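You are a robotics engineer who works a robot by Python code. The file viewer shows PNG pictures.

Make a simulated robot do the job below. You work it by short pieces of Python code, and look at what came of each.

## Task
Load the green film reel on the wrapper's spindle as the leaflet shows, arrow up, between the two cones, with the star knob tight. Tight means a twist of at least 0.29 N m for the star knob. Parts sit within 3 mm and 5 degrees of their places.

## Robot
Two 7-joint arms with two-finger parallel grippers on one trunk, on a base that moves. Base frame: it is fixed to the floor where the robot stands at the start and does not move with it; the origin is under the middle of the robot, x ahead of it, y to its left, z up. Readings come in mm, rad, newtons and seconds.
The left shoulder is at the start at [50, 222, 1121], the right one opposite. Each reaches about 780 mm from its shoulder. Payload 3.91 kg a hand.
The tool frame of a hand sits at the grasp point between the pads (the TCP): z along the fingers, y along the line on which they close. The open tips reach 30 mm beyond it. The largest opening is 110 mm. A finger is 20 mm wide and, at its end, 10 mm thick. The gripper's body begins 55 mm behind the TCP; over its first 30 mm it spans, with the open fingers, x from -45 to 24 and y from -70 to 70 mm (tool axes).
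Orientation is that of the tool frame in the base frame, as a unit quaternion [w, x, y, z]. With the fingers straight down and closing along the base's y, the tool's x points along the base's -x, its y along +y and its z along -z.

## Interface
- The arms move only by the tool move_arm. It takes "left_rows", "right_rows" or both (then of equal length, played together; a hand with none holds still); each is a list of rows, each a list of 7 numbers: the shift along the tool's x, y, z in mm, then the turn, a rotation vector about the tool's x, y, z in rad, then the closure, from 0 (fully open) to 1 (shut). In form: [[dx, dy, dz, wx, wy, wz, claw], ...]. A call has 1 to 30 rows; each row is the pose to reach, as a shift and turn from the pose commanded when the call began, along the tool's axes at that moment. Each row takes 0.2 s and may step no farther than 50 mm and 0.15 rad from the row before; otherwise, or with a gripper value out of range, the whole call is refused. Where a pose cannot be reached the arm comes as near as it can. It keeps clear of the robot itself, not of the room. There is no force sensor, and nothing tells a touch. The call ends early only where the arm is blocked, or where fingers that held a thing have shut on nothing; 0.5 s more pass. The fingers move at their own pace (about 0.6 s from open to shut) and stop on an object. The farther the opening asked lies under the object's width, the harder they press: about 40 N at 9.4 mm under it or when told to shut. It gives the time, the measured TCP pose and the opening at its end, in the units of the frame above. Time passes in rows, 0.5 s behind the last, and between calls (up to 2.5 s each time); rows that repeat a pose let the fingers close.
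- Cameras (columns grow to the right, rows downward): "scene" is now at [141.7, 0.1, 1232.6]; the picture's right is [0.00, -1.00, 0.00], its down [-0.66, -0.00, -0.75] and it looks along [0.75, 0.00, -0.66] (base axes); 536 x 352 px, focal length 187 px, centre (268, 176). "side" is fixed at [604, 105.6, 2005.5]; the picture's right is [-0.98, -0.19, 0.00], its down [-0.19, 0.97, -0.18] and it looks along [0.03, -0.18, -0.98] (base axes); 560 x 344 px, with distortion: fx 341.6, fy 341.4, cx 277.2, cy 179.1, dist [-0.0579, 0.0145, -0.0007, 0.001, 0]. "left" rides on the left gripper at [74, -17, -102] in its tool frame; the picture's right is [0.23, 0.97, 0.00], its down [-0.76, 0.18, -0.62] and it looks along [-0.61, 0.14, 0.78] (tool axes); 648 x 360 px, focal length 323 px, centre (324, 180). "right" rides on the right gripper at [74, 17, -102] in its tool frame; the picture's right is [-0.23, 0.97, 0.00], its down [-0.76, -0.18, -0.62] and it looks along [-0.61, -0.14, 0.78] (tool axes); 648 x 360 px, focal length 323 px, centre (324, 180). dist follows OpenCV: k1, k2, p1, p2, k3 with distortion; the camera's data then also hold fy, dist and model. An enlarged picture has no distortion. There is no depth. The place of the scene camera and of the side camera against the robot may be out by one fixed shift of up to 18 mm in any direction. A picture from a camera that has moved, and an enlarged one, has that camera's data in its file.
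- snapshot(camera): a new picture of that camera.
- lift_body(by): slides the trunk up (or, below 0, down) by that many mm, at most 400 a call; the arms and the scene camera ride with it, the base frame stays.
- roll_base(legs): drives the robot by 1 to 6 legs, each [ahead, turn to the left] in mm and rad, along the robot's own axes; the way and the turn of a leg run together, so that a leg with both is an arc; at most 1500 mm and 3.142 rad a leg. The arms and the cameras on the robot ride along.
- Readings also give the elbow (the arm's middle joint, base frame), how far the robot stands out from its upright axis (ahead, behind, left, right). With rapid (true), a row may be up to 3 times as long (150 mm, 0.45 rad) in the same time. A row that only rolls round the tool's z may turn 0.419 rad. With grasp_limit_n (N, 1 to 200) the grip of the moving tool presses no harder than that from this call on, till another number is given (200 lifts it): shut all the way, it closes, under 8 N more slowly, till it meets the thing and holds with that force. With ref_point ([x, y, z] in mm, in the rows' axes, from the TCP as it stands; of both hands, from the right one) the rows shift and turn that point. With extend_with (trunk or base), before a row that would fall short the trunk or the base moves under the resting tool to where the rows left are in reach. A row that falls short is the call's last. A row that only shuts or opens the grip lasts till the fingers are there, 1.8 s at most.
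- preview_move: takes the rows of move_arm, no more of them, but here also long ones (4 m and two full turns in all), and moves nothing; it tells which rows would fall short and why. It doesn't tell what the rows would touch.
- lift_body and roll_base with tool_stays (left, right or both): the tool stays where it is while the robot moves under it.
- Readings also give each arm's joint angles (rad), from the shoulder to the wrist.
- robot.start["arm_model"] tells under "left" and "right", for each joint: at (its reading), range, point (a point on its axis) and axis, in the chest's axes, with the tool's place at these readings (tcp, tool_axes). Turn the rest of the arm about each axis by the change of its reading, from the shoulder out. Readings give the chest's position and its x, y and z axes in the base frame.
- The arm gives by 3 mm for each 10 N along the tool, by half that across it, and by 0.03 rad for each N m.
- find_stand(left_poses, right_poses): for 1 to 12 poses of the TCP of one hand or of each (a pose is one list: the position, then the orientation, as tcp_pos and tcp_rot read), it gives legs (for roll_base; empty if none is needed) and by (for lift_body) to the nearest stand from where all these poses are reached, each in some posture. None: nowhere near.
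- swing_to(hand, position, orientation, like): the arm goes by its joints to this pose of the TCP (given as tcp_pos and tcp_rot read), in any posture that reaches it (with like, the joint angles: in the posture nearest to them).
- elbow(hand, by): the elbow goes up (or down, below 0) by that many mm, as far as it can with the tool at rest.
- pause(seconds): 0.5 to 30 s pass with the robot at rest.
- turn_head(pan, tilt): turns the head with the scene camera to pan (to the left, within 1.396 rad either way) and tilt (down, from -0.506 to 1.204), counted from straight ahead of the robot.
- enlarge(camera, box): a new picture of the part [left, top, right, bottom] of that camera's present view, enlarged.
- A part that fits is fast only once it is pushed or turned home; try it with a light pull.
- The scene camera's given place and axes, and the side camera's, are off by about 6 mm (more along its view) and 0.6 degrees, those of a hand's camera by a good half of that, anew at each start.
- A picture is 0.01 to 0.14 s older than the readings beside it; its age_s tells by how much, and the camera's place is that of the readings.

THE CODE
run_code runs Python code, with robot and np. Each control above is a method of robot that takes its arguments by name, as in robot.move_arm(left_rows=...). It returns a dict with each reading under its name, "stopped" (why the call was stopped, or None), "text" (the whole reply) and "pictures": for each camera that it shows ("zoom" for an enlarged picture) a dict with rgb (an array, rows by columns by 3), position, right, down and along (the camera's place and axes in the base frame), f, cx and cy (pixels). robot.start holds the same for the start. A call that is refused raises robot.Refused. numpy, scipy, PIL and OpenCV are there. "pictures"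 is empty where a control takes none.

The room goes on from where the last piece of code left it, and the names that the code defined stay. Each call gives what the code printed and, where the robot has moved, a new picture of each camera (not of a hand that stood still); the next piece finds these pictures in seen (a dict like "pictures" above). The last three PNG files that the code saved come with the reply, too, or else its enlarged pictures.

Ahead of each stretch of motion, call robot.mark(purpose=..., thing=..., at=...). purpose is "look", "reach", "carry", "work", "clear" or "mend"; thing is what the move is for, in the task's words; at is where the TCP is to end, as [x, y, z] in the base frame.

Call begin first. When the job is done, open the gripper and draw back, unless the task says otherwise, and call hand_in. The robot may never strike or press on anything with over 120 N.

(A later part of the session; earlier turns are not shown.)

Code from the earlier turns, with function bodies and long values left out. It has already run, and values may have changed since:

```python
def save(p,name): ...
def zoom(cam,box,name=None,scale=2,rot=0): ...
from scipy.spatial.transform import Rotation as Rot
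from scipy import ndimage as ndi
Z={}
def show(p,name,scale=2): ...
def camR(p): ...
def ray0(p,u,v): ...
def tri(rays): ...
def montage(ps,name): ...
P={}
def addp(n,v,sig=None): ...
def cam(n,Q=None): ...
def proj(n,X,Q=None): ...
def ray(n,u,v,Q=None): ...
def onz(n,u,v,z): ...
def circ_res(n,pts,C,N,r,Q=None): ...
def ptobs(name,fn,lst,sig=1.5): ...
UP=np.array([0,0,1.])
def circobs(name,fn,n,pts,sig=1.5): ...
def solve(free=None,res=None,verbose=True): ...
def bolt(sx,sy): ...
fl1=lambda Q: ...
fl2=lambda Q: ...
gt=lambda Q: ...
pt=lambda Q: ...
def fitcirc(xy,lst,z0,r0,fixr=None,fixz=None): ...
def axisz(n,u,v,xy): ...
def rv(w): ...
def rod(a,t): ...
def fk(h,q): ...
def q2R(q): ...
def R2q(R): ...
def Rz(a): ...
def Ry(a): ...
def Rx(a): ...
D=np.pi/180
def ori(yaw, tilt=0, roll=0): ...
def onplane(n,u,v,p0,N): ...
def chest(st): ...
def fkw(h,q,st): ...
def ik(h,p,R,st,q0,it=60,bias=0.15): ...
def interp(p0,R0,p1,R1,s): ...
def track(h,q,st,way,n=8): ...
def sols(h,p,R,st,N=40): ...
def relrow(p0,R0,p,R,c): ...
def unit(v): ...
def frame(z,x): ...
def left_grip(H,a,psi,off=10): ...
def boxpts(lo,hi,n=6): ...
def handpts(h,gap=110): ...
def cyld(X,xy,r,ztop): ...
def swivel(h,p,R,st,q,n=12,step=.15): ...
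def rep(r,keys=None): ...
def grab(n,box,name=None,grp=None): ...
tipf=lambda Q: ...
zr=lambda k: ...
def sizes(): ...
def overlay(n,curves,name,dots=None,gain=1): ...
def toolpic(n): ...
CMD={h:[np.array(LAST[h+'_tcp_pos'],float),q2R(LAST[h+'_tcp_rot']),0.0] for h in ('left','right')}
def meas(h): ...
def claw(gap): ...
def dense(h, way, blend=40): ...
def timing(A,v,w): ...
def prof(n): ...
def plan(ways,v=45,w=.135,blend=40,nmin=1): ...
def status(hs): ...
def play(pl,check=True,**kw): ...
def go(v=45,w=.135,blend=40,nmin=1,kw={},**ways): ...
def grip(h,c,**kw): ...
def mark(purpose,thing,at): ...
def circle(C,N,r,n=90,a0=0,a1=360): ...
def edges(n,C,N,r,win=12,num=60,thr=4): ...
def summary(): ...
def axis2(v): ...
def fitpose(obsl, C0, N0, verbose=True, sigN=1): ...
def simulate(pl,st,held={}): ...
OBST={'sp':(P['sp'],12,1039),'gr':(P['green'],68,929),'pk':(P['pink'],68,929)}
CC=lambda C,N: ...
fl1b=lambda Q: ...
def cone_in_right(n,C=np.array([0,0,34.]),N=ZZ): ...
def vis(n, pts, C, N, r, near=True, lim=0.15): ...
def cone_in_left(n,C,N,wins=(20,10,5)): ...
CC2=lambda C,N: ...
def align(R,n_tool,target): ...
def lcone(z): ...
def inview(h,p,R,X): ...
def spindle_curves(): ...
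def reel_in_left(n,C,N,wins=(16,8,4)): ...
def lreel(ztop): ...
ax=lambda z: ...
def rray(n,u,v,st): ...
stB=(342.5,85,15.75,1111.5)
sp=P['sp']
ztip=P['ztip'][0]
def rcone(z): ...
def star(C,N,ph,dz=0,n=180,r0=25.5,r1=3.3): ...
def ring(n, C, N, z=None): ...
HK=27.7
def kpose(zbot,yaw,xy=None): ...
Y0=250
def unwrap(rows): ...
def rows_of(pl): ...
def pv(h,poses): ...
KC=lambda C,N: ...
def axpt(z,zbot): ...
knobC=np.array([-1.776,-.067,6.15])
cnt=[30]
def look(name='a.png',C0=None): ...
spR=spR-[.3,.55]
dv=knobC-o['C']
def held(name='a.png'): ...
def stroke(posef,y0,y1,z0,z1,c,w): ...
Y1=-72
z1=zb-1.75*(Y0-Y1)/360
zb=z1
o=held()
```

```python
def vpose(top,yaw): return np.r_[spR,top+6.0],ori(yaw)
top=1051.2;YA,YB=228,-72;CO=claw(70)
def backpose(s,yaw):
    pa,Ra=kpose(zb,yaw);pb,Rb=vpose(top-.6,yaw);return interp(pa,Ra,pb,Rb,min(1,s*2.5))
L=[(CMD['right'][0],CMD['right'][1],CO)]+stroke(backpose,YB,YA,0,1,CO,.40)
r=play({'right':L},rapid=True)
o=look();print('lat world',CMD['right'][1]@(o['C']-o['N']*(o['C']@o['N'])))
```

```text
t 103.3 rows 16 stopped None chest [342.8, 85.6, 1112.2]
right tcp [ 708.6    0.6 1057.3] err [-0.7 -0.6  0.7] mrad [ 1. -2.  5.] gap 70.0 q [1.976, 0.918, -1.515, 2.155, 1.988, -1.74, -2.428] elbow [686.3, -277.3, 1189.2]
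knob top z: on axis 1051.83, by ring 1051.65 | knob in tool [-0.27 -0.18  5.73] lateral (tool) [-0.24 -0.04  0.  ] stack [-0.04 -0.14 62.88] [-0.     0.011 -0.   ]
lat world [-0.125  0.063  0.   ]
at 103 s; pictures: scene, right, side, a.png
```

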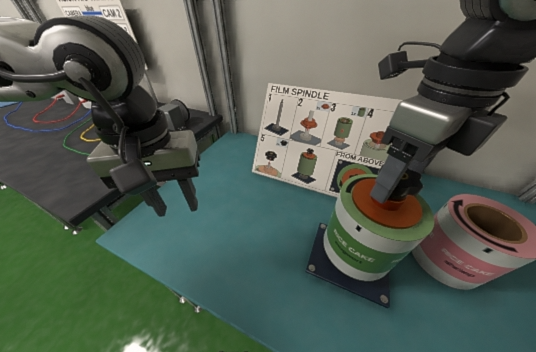

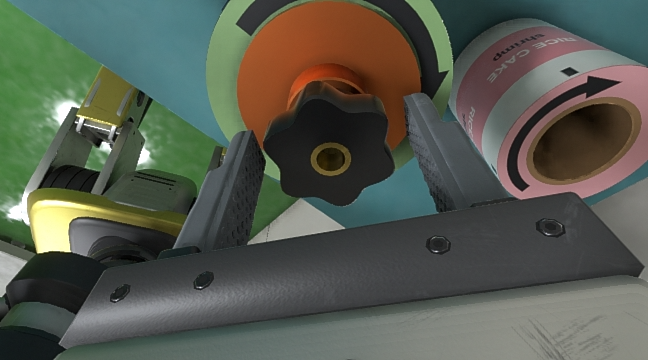

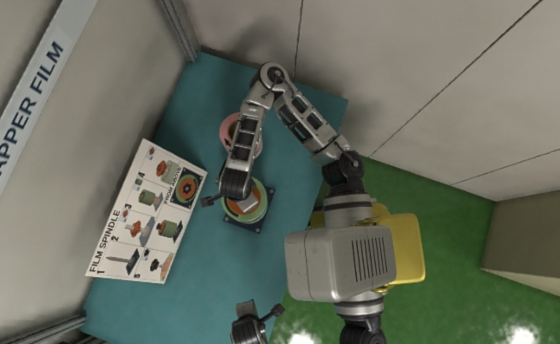

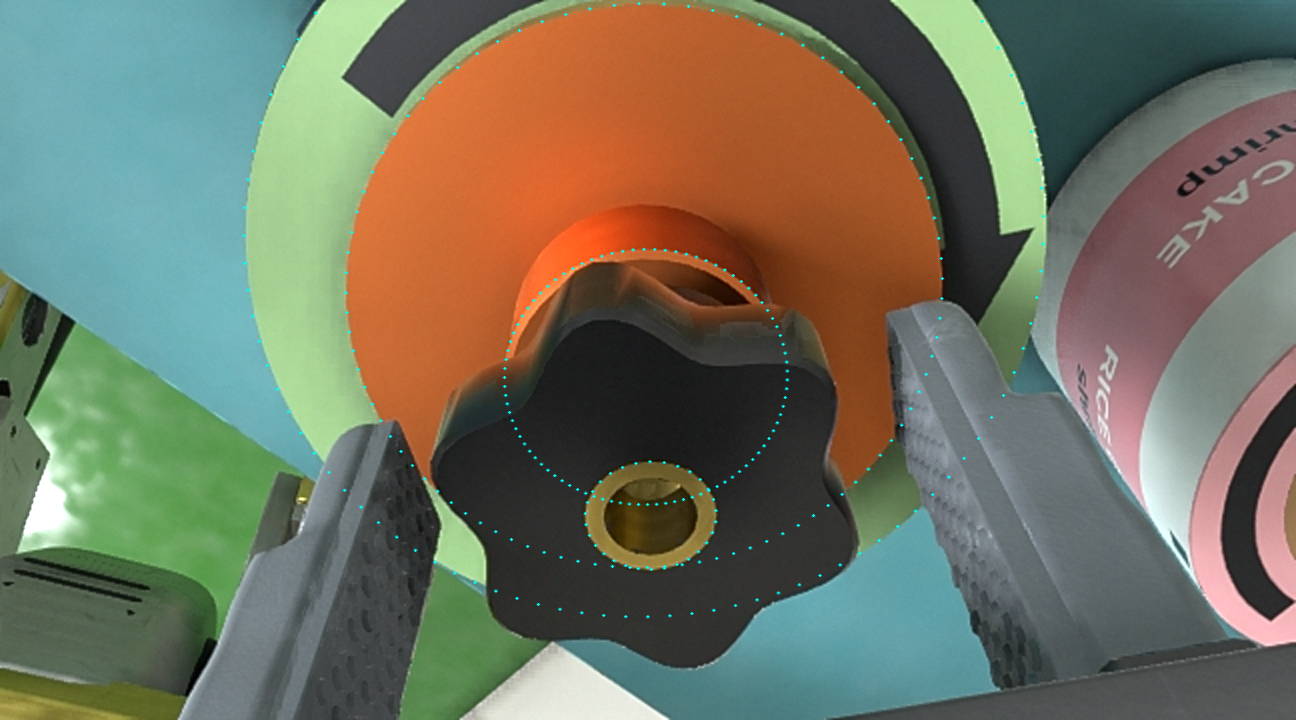

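```python
tc=top-.6
def turn(y0,y1,w=.40,**kw):
    global tc
    t1=tc-1.75*(y0-y1)/360;L=stroke(vpose,y0,y1,tc,t1,1.0,w)
    try: r=play({'right':L},check=False,**kw)
    except robot.Refused as e: print('refused',str(e)[:100]); r=play({'right':L},check=False,rapid=True,**kw)
    tc=t1
def wind(y0,y1):
    return play({'right':[(CMD['right'][0],CMD['right'][1],CO)]+stroke(vpose,y0,y1,tc,tc,CO,.41)},check=False)
mark('work','star knob',vpose(1045,0)[0])
r=grip('right',1.0,grasp_limit_n=15)
turn(228,-62);o=look()
```

```text
t 105.0 rows 1 stopped None chest [342.7, 85.6, 1112.2]
right tcp [ 708.5    0.6 1057.3] err [-0.8 -0.6  0.7] mrad [2. 1. 7.] gap 55.4 q [1.976, 0.918, -1.515, 2.155, 1.988, -1.74, -2.429] elbow [686.3, -277.3, 1189.2]
t 109.0 rows 15 stopped None chest [342.7, 85.6, 1111.8]
right tcp [ 707.2    1.2 1056. ] err [-2.1  0.   0.8] mrad [ 2. -1. -0.] gap 55.4 q [2.534, 0.813, -2.168, 2.154, 2.183, -1.401, 2.449] elbow [633.7, -274.7, 1285.0]
knob top z: on axis 1049.78, by ring 1050.20 | knob in tool [-0.12 -0.05  5.67] lateral (tool) [ 0.09 -0.5   0.  ] stack [-0.21  0.45 61.37] [-0.001  0.007 -0.   ]
at 109 s; pictures: scene, right, side, a.png
```

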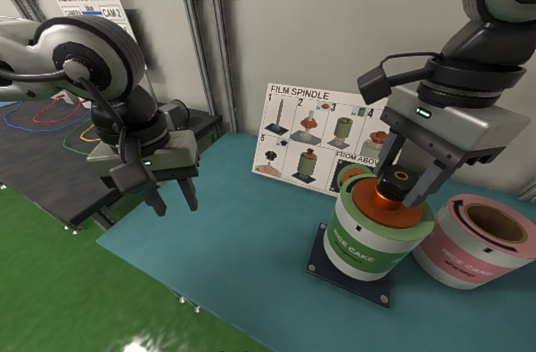

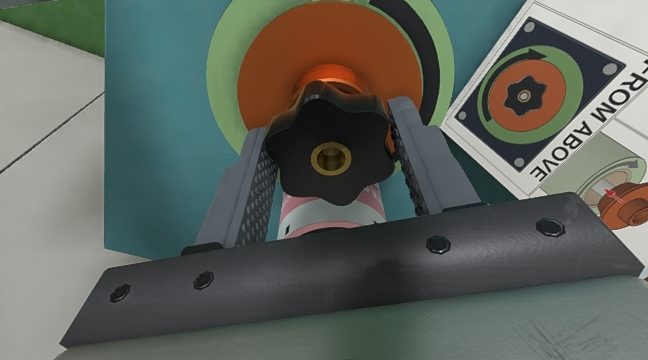

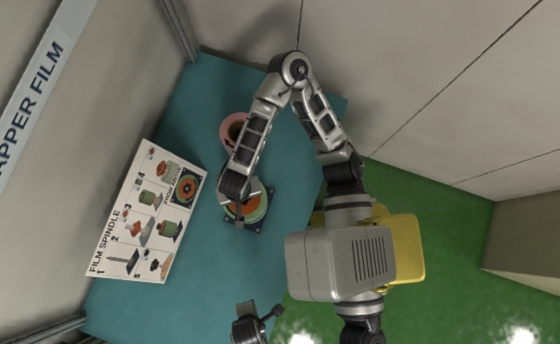

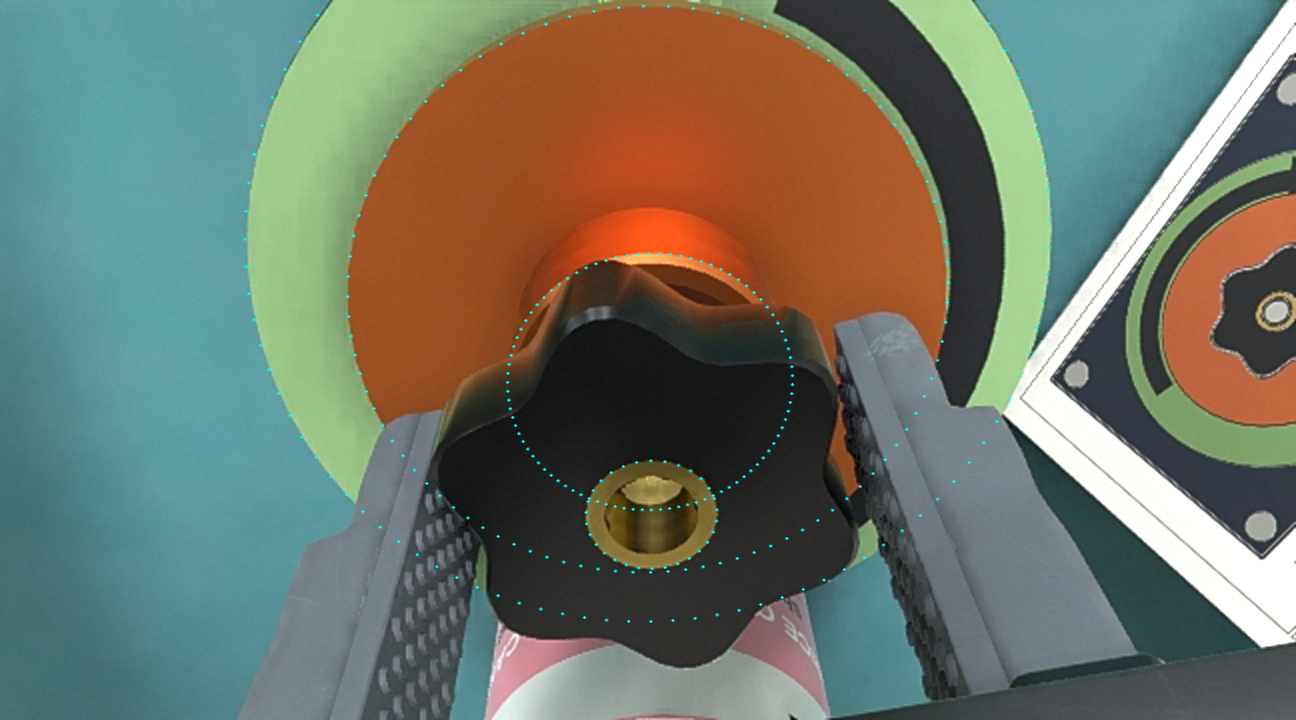

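```python
def phase(o,n=None):
    n=n or 'r_%dallT'%cnt[0];im=np.asarray(Z[n]['rgb']).astype(float).max(2);im=np.log(ndi.gaussian_filter(im,.7)+8)
    t=np.linspace(0,360,360,endpoint=False);k=(t>125)&(t<235);sc=[];phs=np.arange(-30,30,.25)
    for ph in phs:
        v=[]
        for dr in (-.7,.7):
            uv=proj(n,star(o['Xk'],o['N'],ph*D,.3,360,25.1+dr,3.1)[k])/2-.5;v.append(ndi.map_coordinates(im,[uv[:,1],uv[:,0]],order=1))
        sc.append(np.minimum(np.abs(v[1]-v[0]),1).mean())
    return phs[np.argmax(ndi.gaussian_filter1d(sc,4,mode='wrap'))]
print('phase',phase(o))
YA,YB=238,-62
for i in range(2):
    wind(YB,YA);grip('right',1.0);o=look(None);ph0=phase(o)
    turn(YA,YB);o=look();ph1=phase(o);print('phase',ph0,ph1)
    if abs(ph1-ph0)>3 or o['top_ring']<1047.2: break
grab('sc_41knob',[345,150,445,225],None,'g41sc');overlay('sc_41knob',[],'c.png',gain=1.7)
```

```text
phase -1.0
t 112.8 rows 16 stopped None chest [342.7, 85.6, 1112.2]
right tcp [ 707.1    1.4 1056. ] err [-2.2  0.2  0.8] mrad [2. 1. 3.] gap 70.3 q [1.948, 0.915, -1.491, 2.154, 1.979, -1.754, -2.597] elbow [684.2, -280.7, 1186.0]
t 114.5 rows 1 stopped None chest [342.7, 85.6, 1112.2]
right tcp [ 707.1    1.5 1056. ] err [-2.2  0.3  0.8] mrad [2. 1. 3.] gap 55.3 q [1.948, 0.915, -1.491, 2.154, 1.981, -1.754, -2.595] elbow [684.2, -280.7, 1186.0]
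knob top z: on axis 1050.81, by ring 1049.94 | knob in tool [-0.74 -0.1   6.  ] lateral (tool) [-0.76 -0.29  0.  ] stack [ 0.02  0.2  61.44] [-0.     0.013 -0.   ]
t 118.6 rows 15 stopped None chest [341.4, 86.0, 1111.6]
right tcp [ 707.7    1.7 1054.2] err [-1.6  0.5  0.5] mrad [1. 2. 3.] gap 55.3 q [2.52, 0.817, -2.155, 2.155, 2.176, -1.407, 2.452] elbow [636.1, -277.2, 1278.7]
knob top z: on axis 1048.57, by ring 1048.50 | knob in tool [-0.71 -0.09  5.97] lateral (tool) [-0.15 -0.54  0.  ] stack [-0.56  0.46 59.96] [-0.     0.009 -0.   ]
phase -1.0 -0.75
t 122.6 rows 16 stopped None chest [341.9, 85.8, 1112.5]
right tcp [ 708.1    1.4 1054. ] err [-1.2  0.2  0.3] mrad [-1.  2.  1.] gap 70.2 q [1.958, 0.918, -1.51, 2.155, 1.977, -1.744, -2.599] elbow [687.7, -279.6, 1186.8]
t 124.3 rows 1 stopped None chest [341.9, 85.8, 1112.5]
right tcp [ 707.7    1.6 1054.1] err [-1.6  0.4  0.4] mrad [1. 3. 3.] gap 55.4 q [1.958, 0.916, -1.508, 2.157, 1.979, -1.742, -2.599] elbow [687.7, -279.6, 1186.8]
knob top z: on axis 1048.89, by ring 1048.68 | knob in tool [-0.48 -0.1   5.71] lateral (tool) [-0.43 -0.16  0.  ] stack [-0.05  0.07 59.9 ] [ 0.     0.014 -0.   ]
t 128.3 rows 15 stopped None chest [341.9, 85.8, 1112.3]
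right tcp [ 709.     0.9 1053.1] err [-0.3 -0.3  0.8] mrad [-2.  1. -0.] gap 55.4 q [2.512, 0.819, -2.152, 2.159, 2.168, -1.407, 2.459] elbow [638.5, -275.5, 1276.9]
knob top z: on axis 1046.99, by ring 1047.16 | knob in tool [-0.48 -0.09  5.73] lateral (tool) [-0.09 -0.51  0.  ] stack [-0.39  0.43 58.38] [-0.     0.009 -0.   ]
phase -1.0 -0.75
at 128 s; pictures: scene, right, side, a.png, c.png
```

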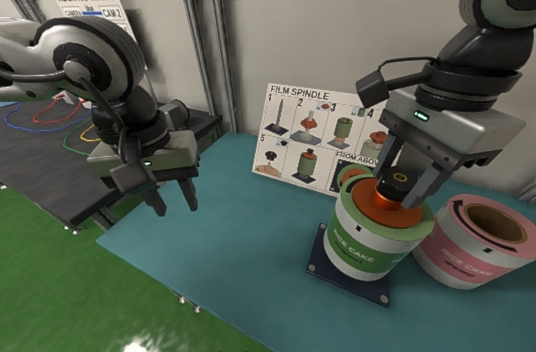

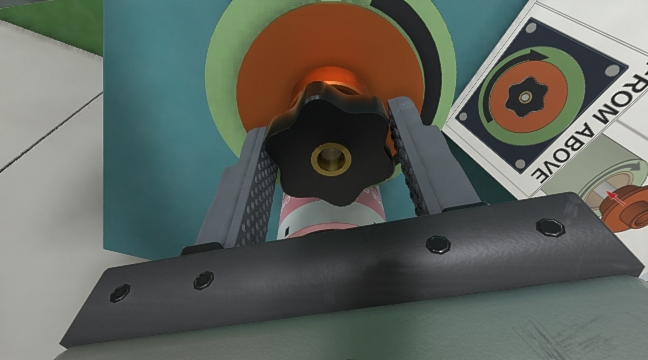

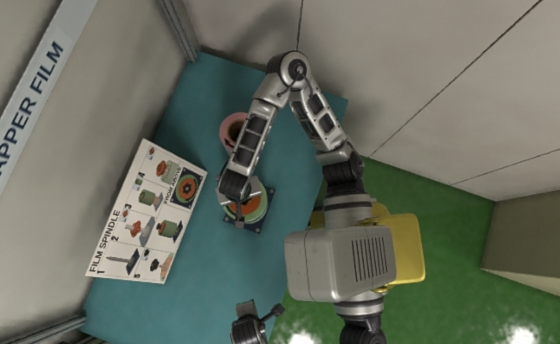

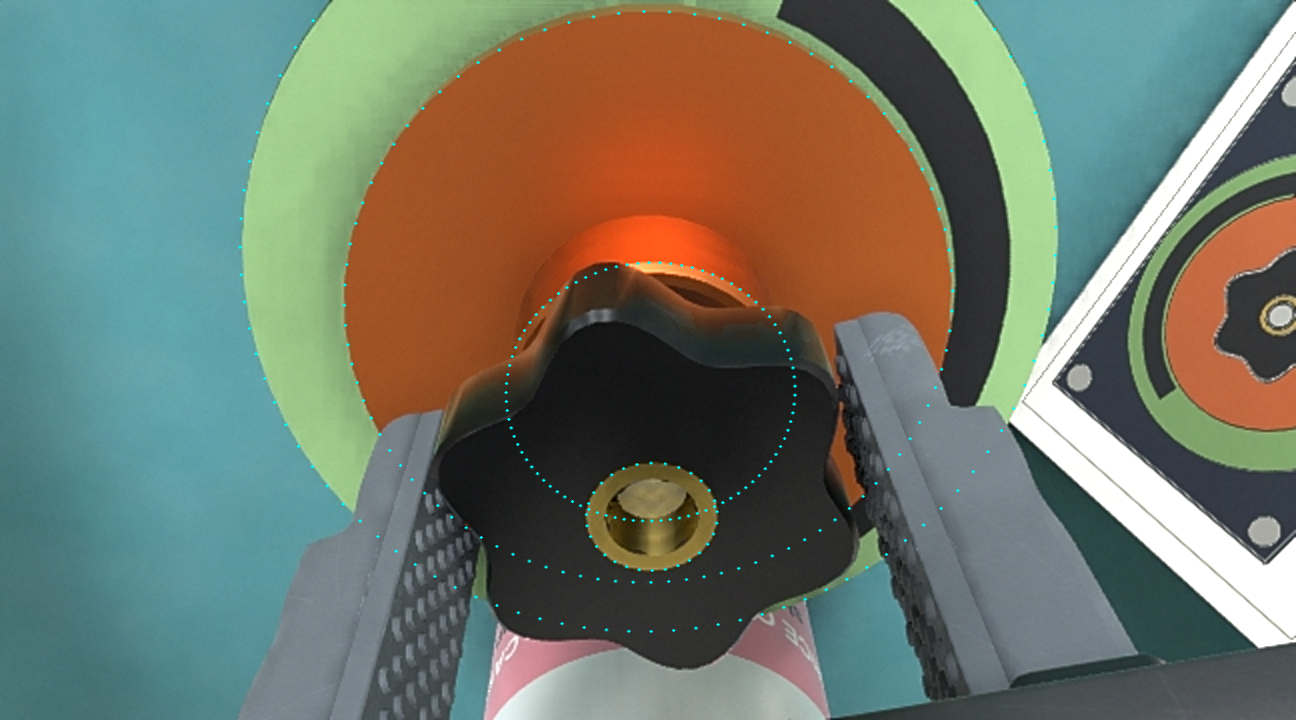

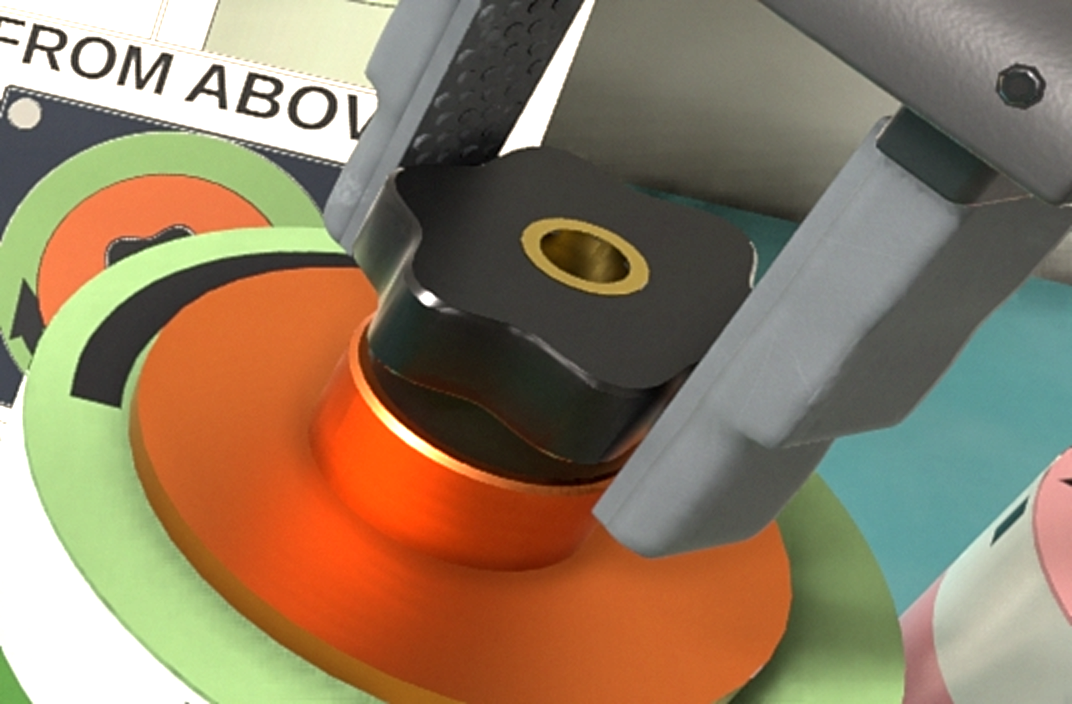

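```python
def lagz(): return Rot.from_matrix(meas('right')[1]@CMD['right'][1].T).as_rotvec()[2]*1000
wind(YB,YA);grip('right',1.0);o=look(None);ph0=phase(o);y=YA
for dy,w in ((210,.40),(45,.22),(45,.22)):
    turn(y,y-dy,w);y-=dy;o=look();ph1=phase(o);print('yaw',y,'phase',ph0,ph1,'lag',lagz())
    if abs(ph1-ph0)>2 or lagz()>12: break
```

```text
t 132.2 rows 16 stopped None chest [341.9, 85.9, 1112.6]
right tcp [ 708.5    0.9 1052.9] err [-0.8 -0.3  0.6] mrad [2. 1. 4.] gap 70.5 q [1.941, 0.918, -1.494, 2.162, 1.97, -1.747, -2.595] elbow [688.7, -281.8, 1184.6]
t 133.9 rows 1 stopped None chest [341.9, 85.8, 1112.6]
right tcp [ 708.7    0.7 1052.8] err [-0.6 -0.5  0.5] mrad [2. 1. 4.] gap 55.5 q [1.941, 0.92, -1.494, 2.162, 1.97, -1.747, -2.595] elbow [688.7, -281.8, 1184.6]
knob top z: on axis 1048.07, by ring 1047.30 | knob in tool [-0.2  -0.08  5.35] lateral (tool) [-0.73 -0.57  0.  ] stack [ 0.53  0.49 58.15] [-0.     0.001 -0.   ]
t 137.1 rows 11 stopped None chest [341.9, 85.8, 1112.4]
right tcp [ 708.1    2.6 1051.2] err [-1.2  1.4 -0.1] mrad [-1. -2.  4.] gap 55.5 q [2.32, 0.881, -1.93, 2.161, 2.082, -1.525, 0.965] elbow [659.0, -283.4, 1244.1]
knob top z: on axis 1045.13, by ring 1046.28 | knob in tool [-0.17 -0.07  5.3 ] lateral (tool) [ 0.54 -0.12  0.  ] stack [-0.71  0.04 57.08] [-0.001 -0.007 -0.   ]
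yaw 28 phase -1.0 -0.75 lag 4.174927174421687
t 139.3 rows 6 stopped None chest [341.9, 85.5, 1112.0]
right tcp [ 707.6    2.5 1051. ] err [-1.7  1.3 -0. ] mrad [-1.  4. 12.] gap 53.9 q [2.403, 0.86, -2.026, 2.161, 2.119, -1.475, 1.709] elbow [648.9, -282.8, 1260.8]
knob top z: on axis 1045.32, by ring 1046.28 | knob in tool [-0.8  -0.05  5.18] lateral (tool) [ 0.55 -0.34  0.  ] stack [-1.35  0.29 56.96] [-0.012 -0.    -0.   ]
yaw -17 phase -1.0 -16.25 lag 11.780622402629819
at 139 s; pictures: scene, right, side, a.png
```

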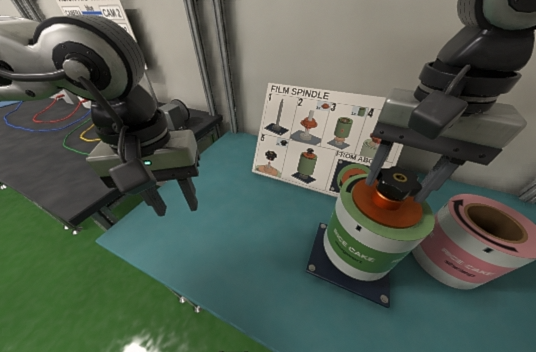

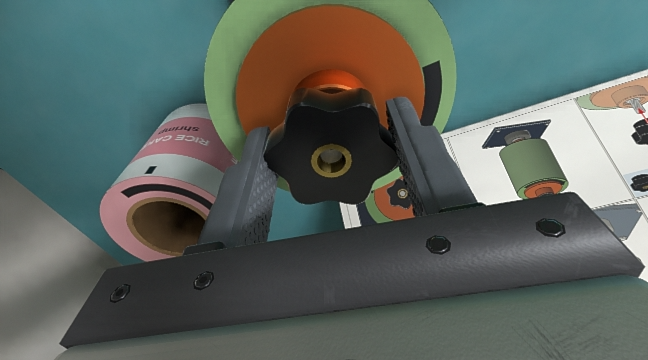

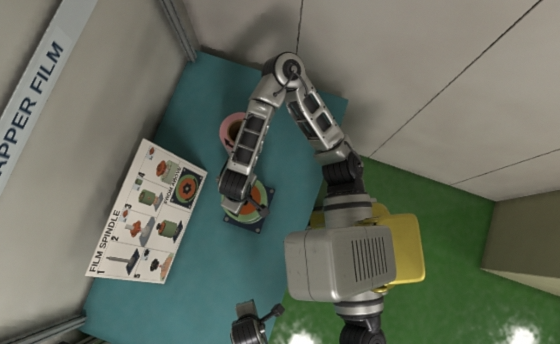

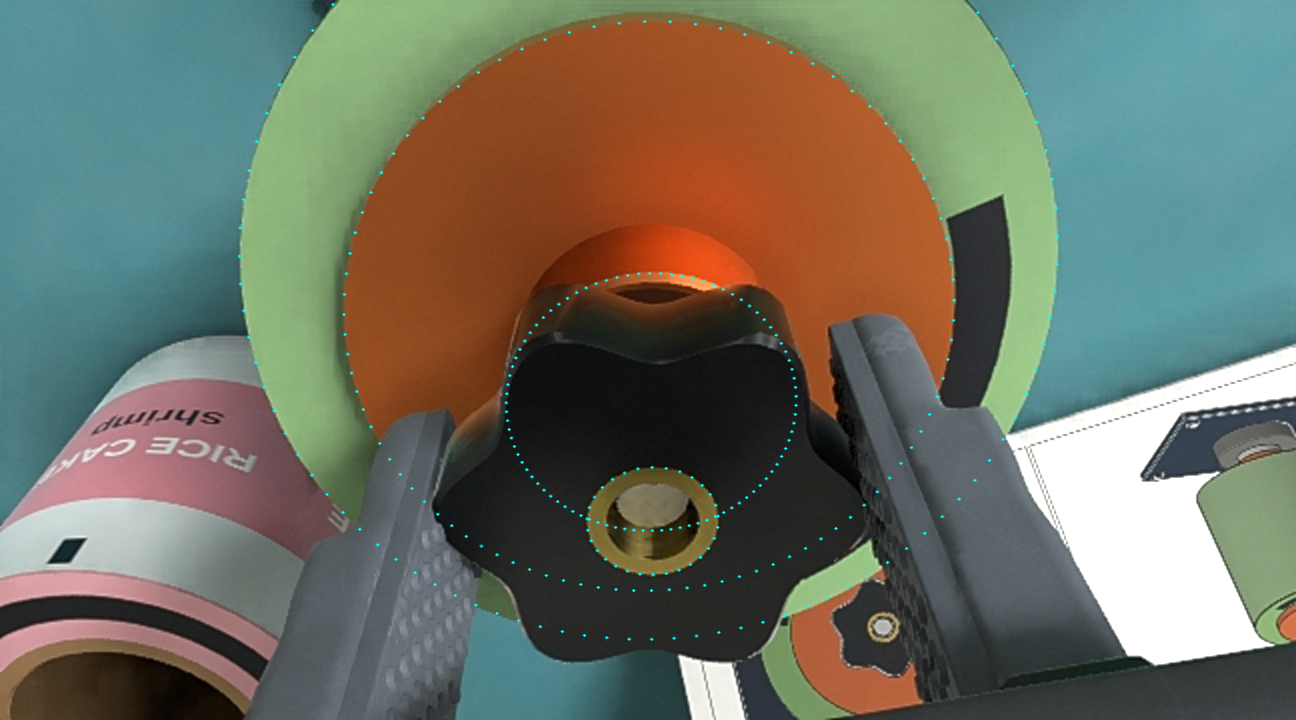

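```python
def worldphase(ph): return (-(y+lagz()/1000/D)+ph)
print('before',worldphase(ph1))
r=play({'right':[(CMD['right'][0],CMD['right'][1],1.0)]*2+stroke(vpose,y,y-8,tc,tc,1.0,.05)},check=False,grasp_limit_n=28);y-=8
o=look();ph2=phase(o);print('yaw',y,'phase',ph1,ph2,'lag',lagz(),'knob cw angle',worldphase(ph2))
```

```text
before 0.07502005629204334
t 140.9 rows 7 stopped None chest [342.0, 85.5, 1112.5]
right tcp [ 707.6    2.5 1051. ] err [-1.7  1.3 -0. ] mrad [ 1.  4. 29.] gap 53.7 q [2.428, 0.852, -2.056, 2.161, 2.128, -1.457, 1.822] elbow [646.3, -280.4, 1262.7]
knob top z: on axis 1045.19, by ring 1046.33 | knob in tool [-0.76 -0.05  5.13] lateral (tool) [ 0.54 -0.38  0.  ] stack [-1.3   0.33 56.96] [-0.012  0.    -0.   ]
yaw -25 phase -16.25 -16.0 lag 29.37728603098604 knob cw angle 7.3168054968758724
at 141 s; pictures: scene, right, side, a.png
```

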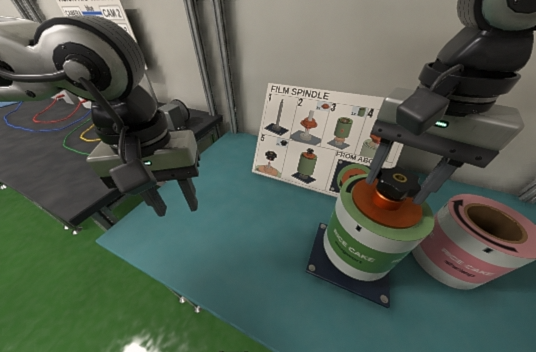

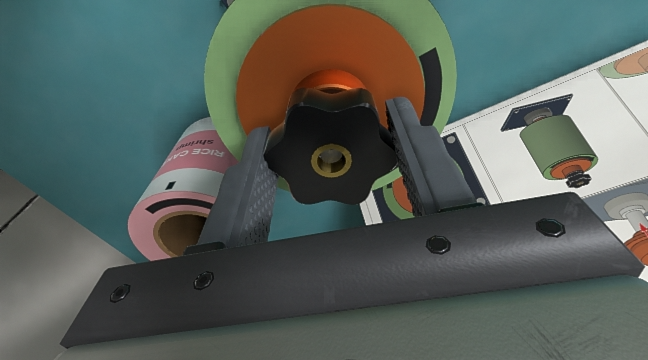

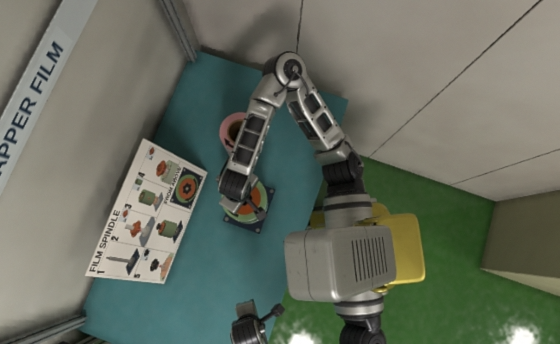

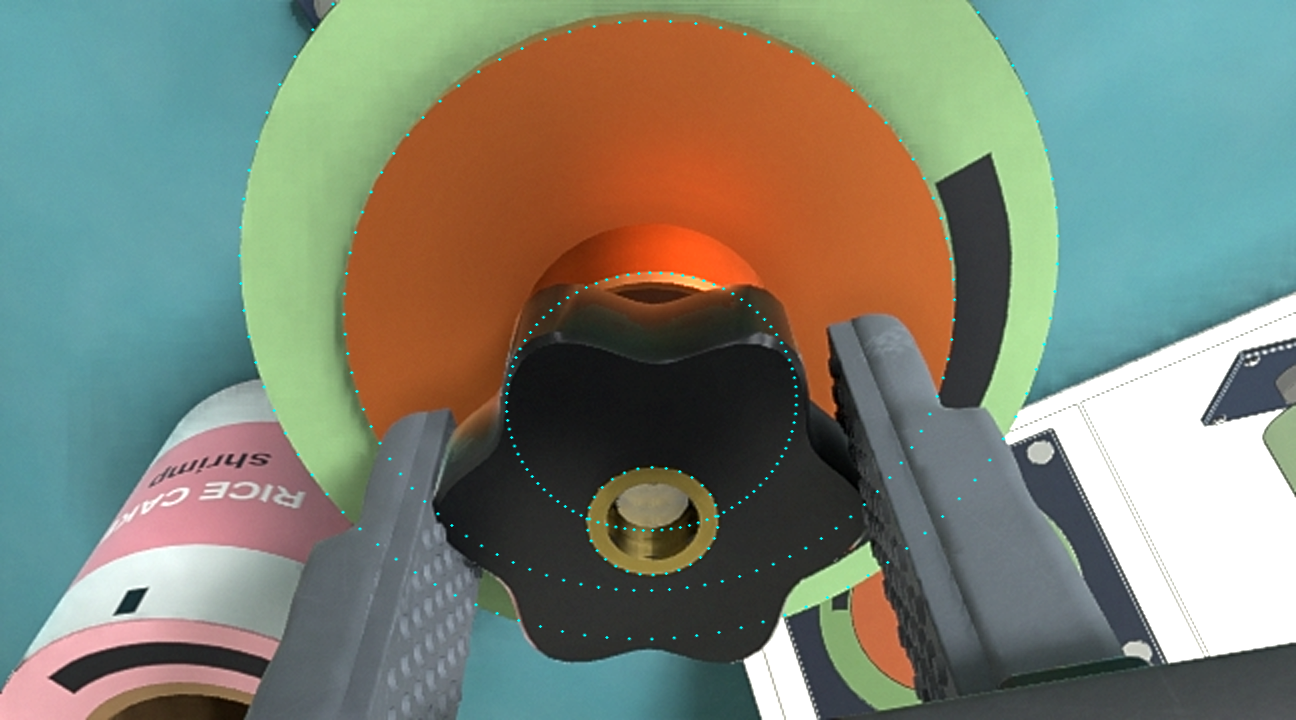

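```python
r=play({'right':[(*vpose(tc+2,y+.7),1.0),(*vpose(tc+3.5,y+.7),1.0)]},check=False);y+=.7
o=look(None);print('pull: phase',phase(o),'cw',worldphase(phase(o)),'lag',lagz())
mark('clear','star knob',[665,-185,1130])
r=grip('right',claw(80),grasp_limit_n=200)
o=look();print('open: phase',phase(o),'cw',worldphase(phase(o)),'lag',lagz())
```

```text
t 141.4 rows 2 stopped None chest [342.2, 85.7, 1112.3]
right tcp [ 707.6    2.5 1051. ] err [-1.7  1.3 -3.5] mrad [-2.  2. 15.] gap 53.7 q [2.428, 0.853, -2.056, 2.162, 2.129, -1.459, 1.826] elbow [646.3, -280.4, 1262.7]
knob top z: on axis 1045.39, by ring 1046.25 | knob in tool [-0.81 -0.05  5.2 ] lateral (tool) [ 0.49 -0.4   0.  ] stack [-1.3   0.35 56.95] [-0.012  0.    -0.   ]
pull: phase -16.25 cw 7.179051004791482 lag 15.200927583324956
t 142.1 rows 1 stopped None chest [342.0, 85.5, 1112.5]
right tcp [ 708.5    0.2 1053.9] err [-0.8 -1.  -0.6] mrad [ 4. -1.  3.] gap 79.5 q [2.435, 0.857, -2.053, 2.159, 2.133, -1.464, 1.833] elbow [645.3, -280.4, 1264.8]
knob top z: on axis 1045.55, by ring 1046.42 | knob in tool [0.08 0.52 8.63] lateral (tool) [ 0.46 -0.13  0.  ] stack [-0.38  0.65 60.54] [-0.011 -0.003 -0.   ]
open: phase -16.75 cw 7.3754922917659265 lag 3.045734078794245
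at 142 s; pictures: scene, right, side, a.png
```

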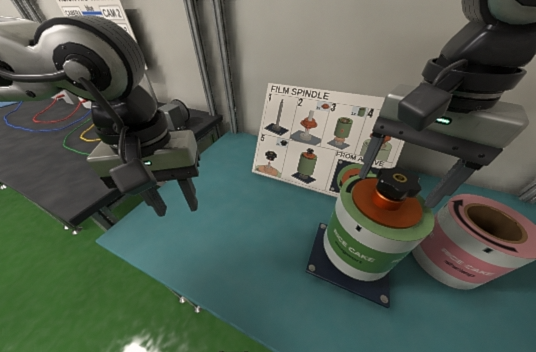

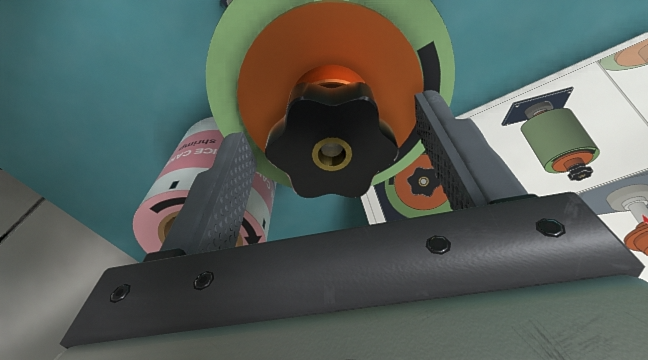

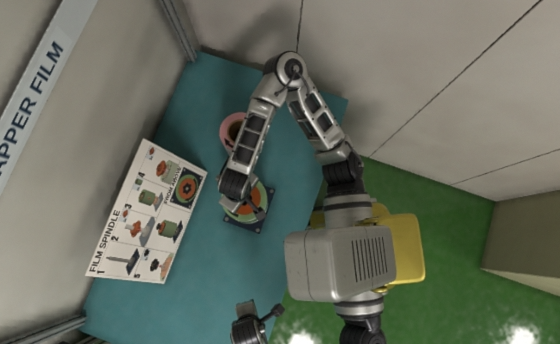

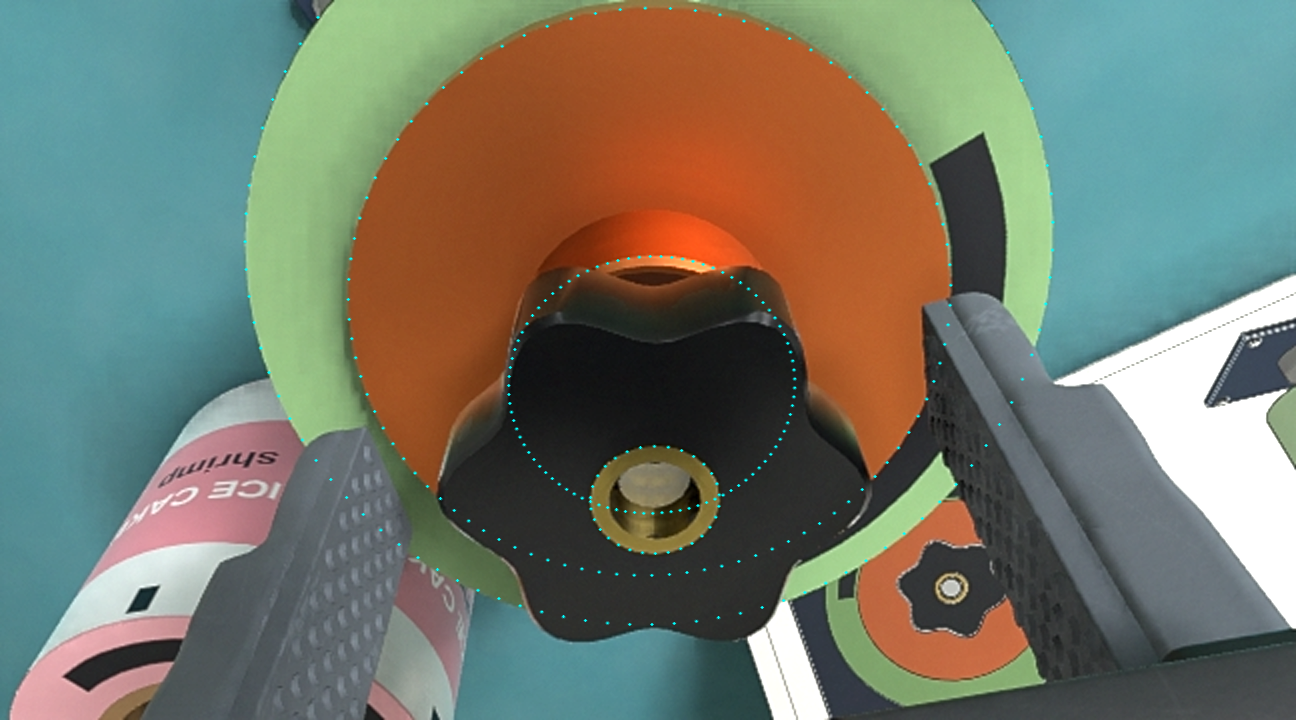

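```python
p0=CMD['right'][0];OBST['sp']=(sp,28,1046.5)
pend=np.array([725,-175,1125.]);mark('clear','star knob',pend)
PL=plan(dict(right=[(p0+[0,0,65],None,0.0),(pend,None,None)]),blend=20)
PL['left']=[(CMD['left'][0],CMD['left'][1],0.0)]*len(PL['right'])
simulate(PL,stB)
r=play(PL)
cur=[circle(np.r_[sp,z],UP,r_) for z,r_ in [(991.5,68.05),(841.5,68.05),(997.5,50)]]+[circle(np.r_[sp,1046],UP,8.5,24)]
pk_=[circle(np.r_[P['pink'],P['zreel']],UP,68.05)]
grab('sc_50',[290,150,536,312],None,'g50sc');overlay('sc_50',cur+pk_,'a.png',gain=1.3,dots=[np.r_[P['pa1'],P['zreel']]])
grab('sd_50',[150,110,330,240]);overlay('sd_50',cur+pk_,'b.png',gain=1.3)
grab('sc_51',[355,160,440,216],None,'g50sc');overlay('sc_51',[],'c.png',gain=1.7)
```

```text
0  left e0 m0.30 sp239 pk434 gr204 tab194 elb[ 453.  567. 1207.] right e0 m0.39 sp16 pk159 gr44 tab262 elb[ 643. -280. 1270.] hands 180
1  left e0 m0.30 sp239 pk434 gr204 tab194 elb[ 453.  567. 1207.] right e0 m0.42 sp38 pk182 gr79 tab297 elb[ 636. -278. 1280.] hands 192
2  left e0 m0.30 sp239 pk434 gr204 tab194 elb[ 453.  567. 1207.] right e0 m0.32 sp44 pk177 gr93 tab311 elb[ 620. -306. 1266.] hands 232
3  left e0 m0.30 sp239 pk434 gr204 tab194 elb[ 453.  567. 1207.] right e0 m0.23 sp46 pk167 gr95 tab312 elb[ 604. -336. 1241.] hands 272
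4  left e0 m0.30 sp239 pk434 gr204 tab194 elb[ 453.  567. 1207.] right e0 m0.12 sp59 pk165 gr96 tab313 elb[ 588. -360. 1214.] hands 314
5  left e0 m0.30 sp239 pk434 gr204 tab194 elb[ 453.  567. 1207.] right e0 m0.03 sp84 pk165 gr101 tab314 elb[ 576. -374. 1192.] hands 347
6  left e0 m0.30 sp239 pk434 gr204 tab194 elb[ 453.  567. 1207.] right e4 m0.00 sp98 pk166 gr108 tab315 elb[ 571. -379. 1182.] hands 363
{'left': array([ 2.064,  0.856, -1.798,  2.213, -1.228,  1.508, -1.626]), 'right': array([ 2.7  ,  1.351, -2.065,  2.015,  2.061, -2.007,  1.417])}
t 144.0 rows 7 stopped None chest [342.7, 86.4, 1112.6]
right tcp [ 724.8 -175.  1126.8] err [-0.2  0.   1.8] mrad [10. -0.  3.] gap 109.5 q [2.751, 1.353, -2.115, 2.014, 2.068, -2.012, 1.407] elbow [568.6, -379.7, 1181.9]
left tcp [ 616.1  330.3 1004.4] err [ 0.   0.  -0.1] mrad [-3.  3.  0.] gap 109.8 q [2.061, 0.852, -1.798, 2.215, -1.227, 1.504, -1.623] elbow [452.4, 567.7, 1208.7]
at 144 s; pictures: scene, right, left, side, a.png, b.png, c.png
```

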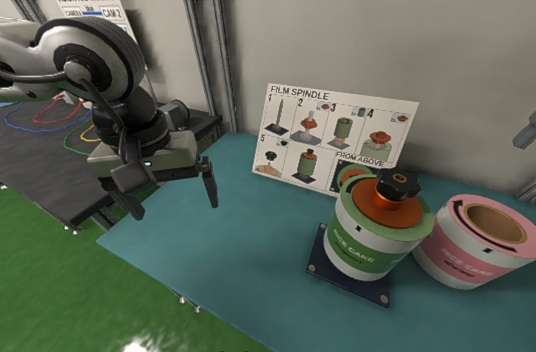

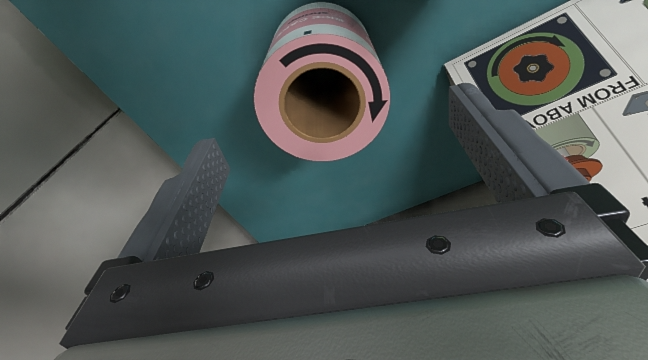

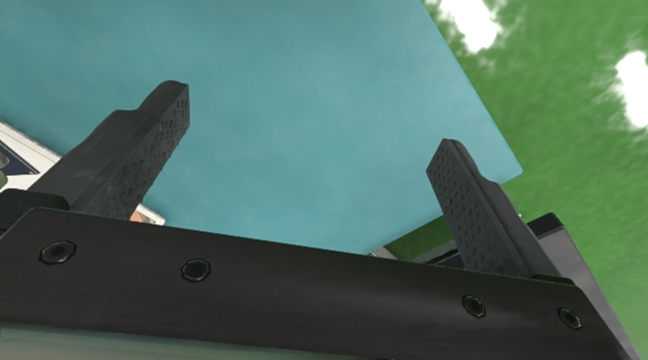

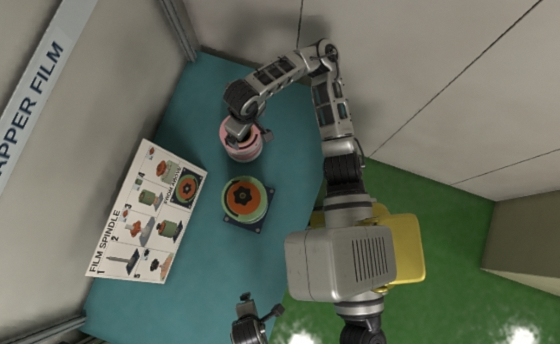

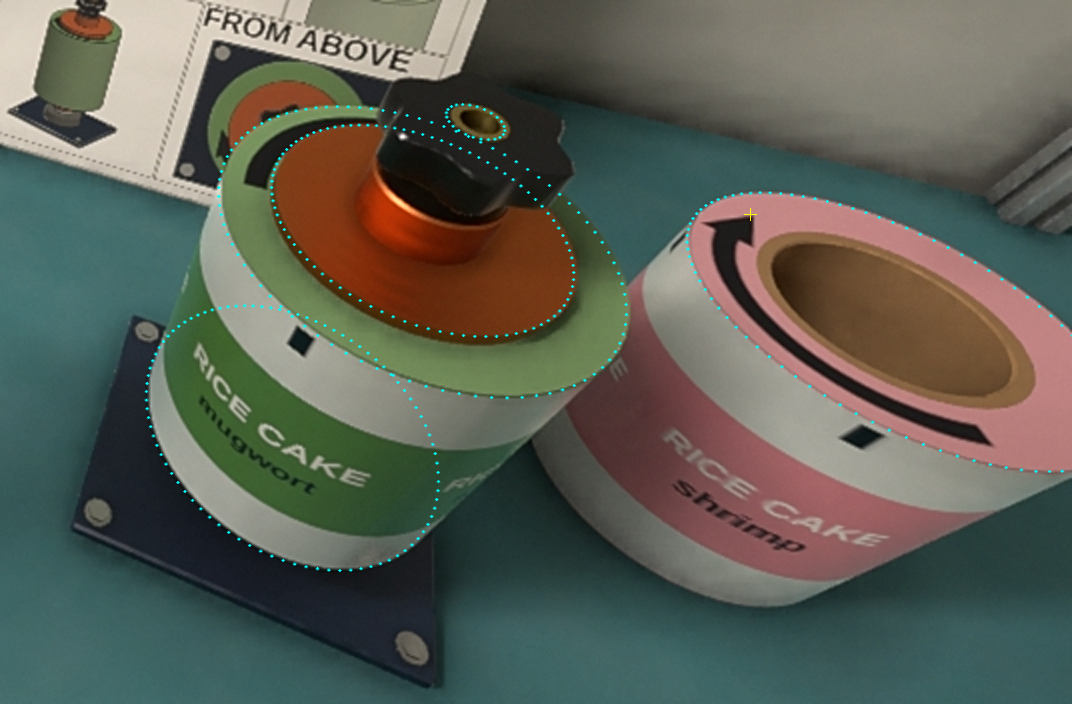

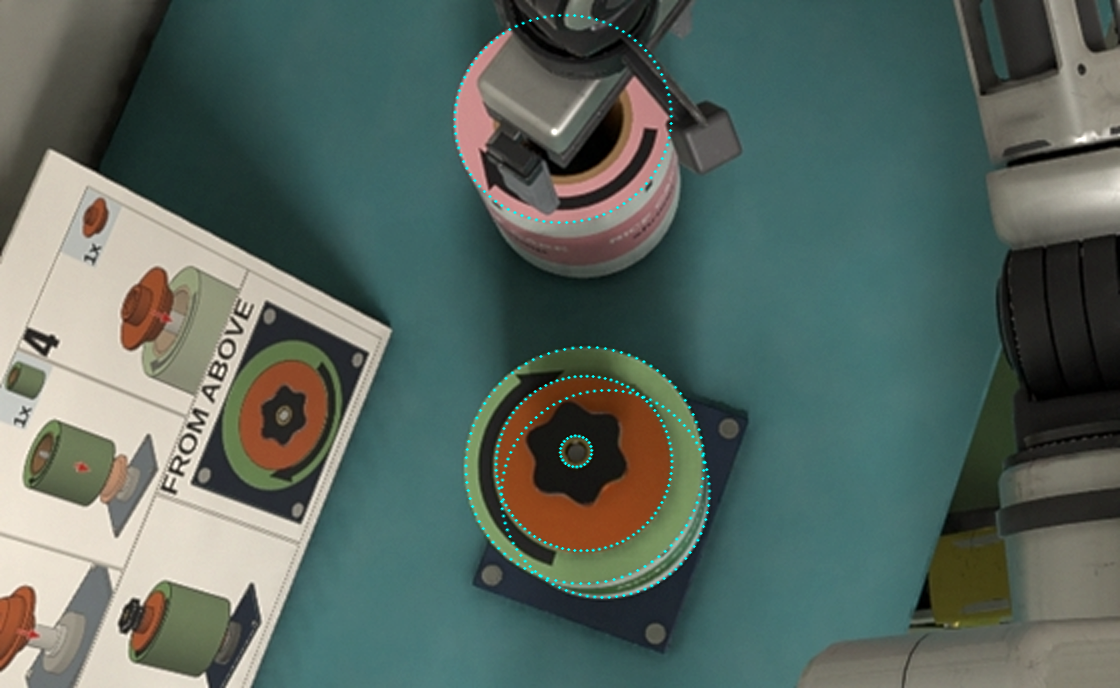

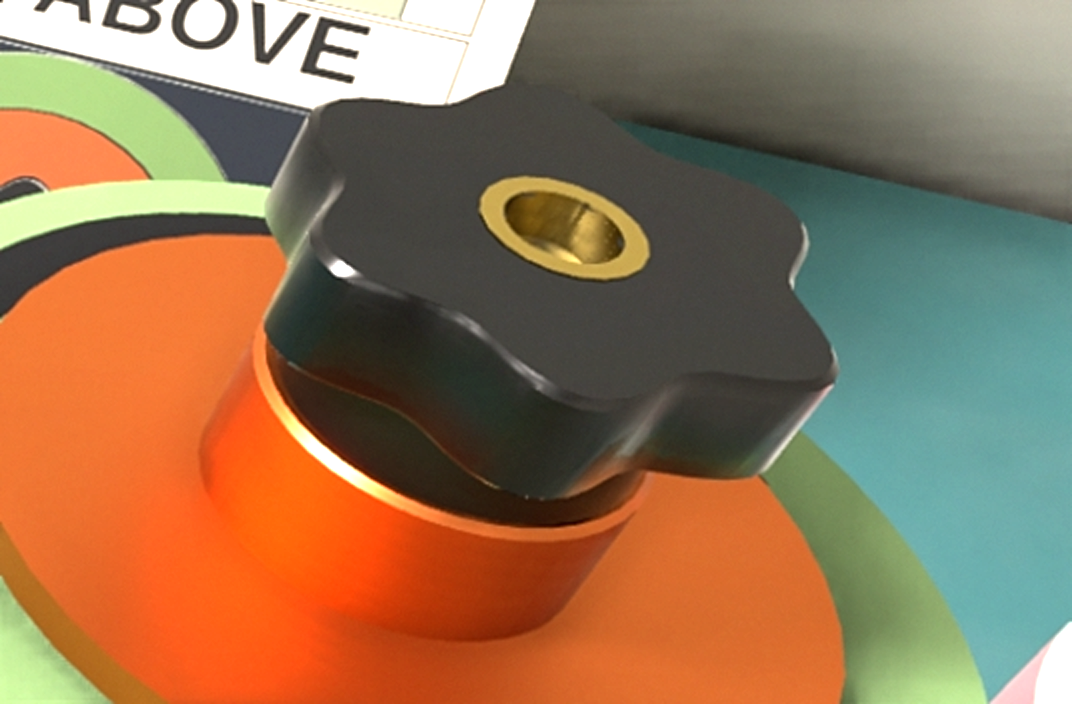

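Request:
hand_in()

```text
Handed in.
```

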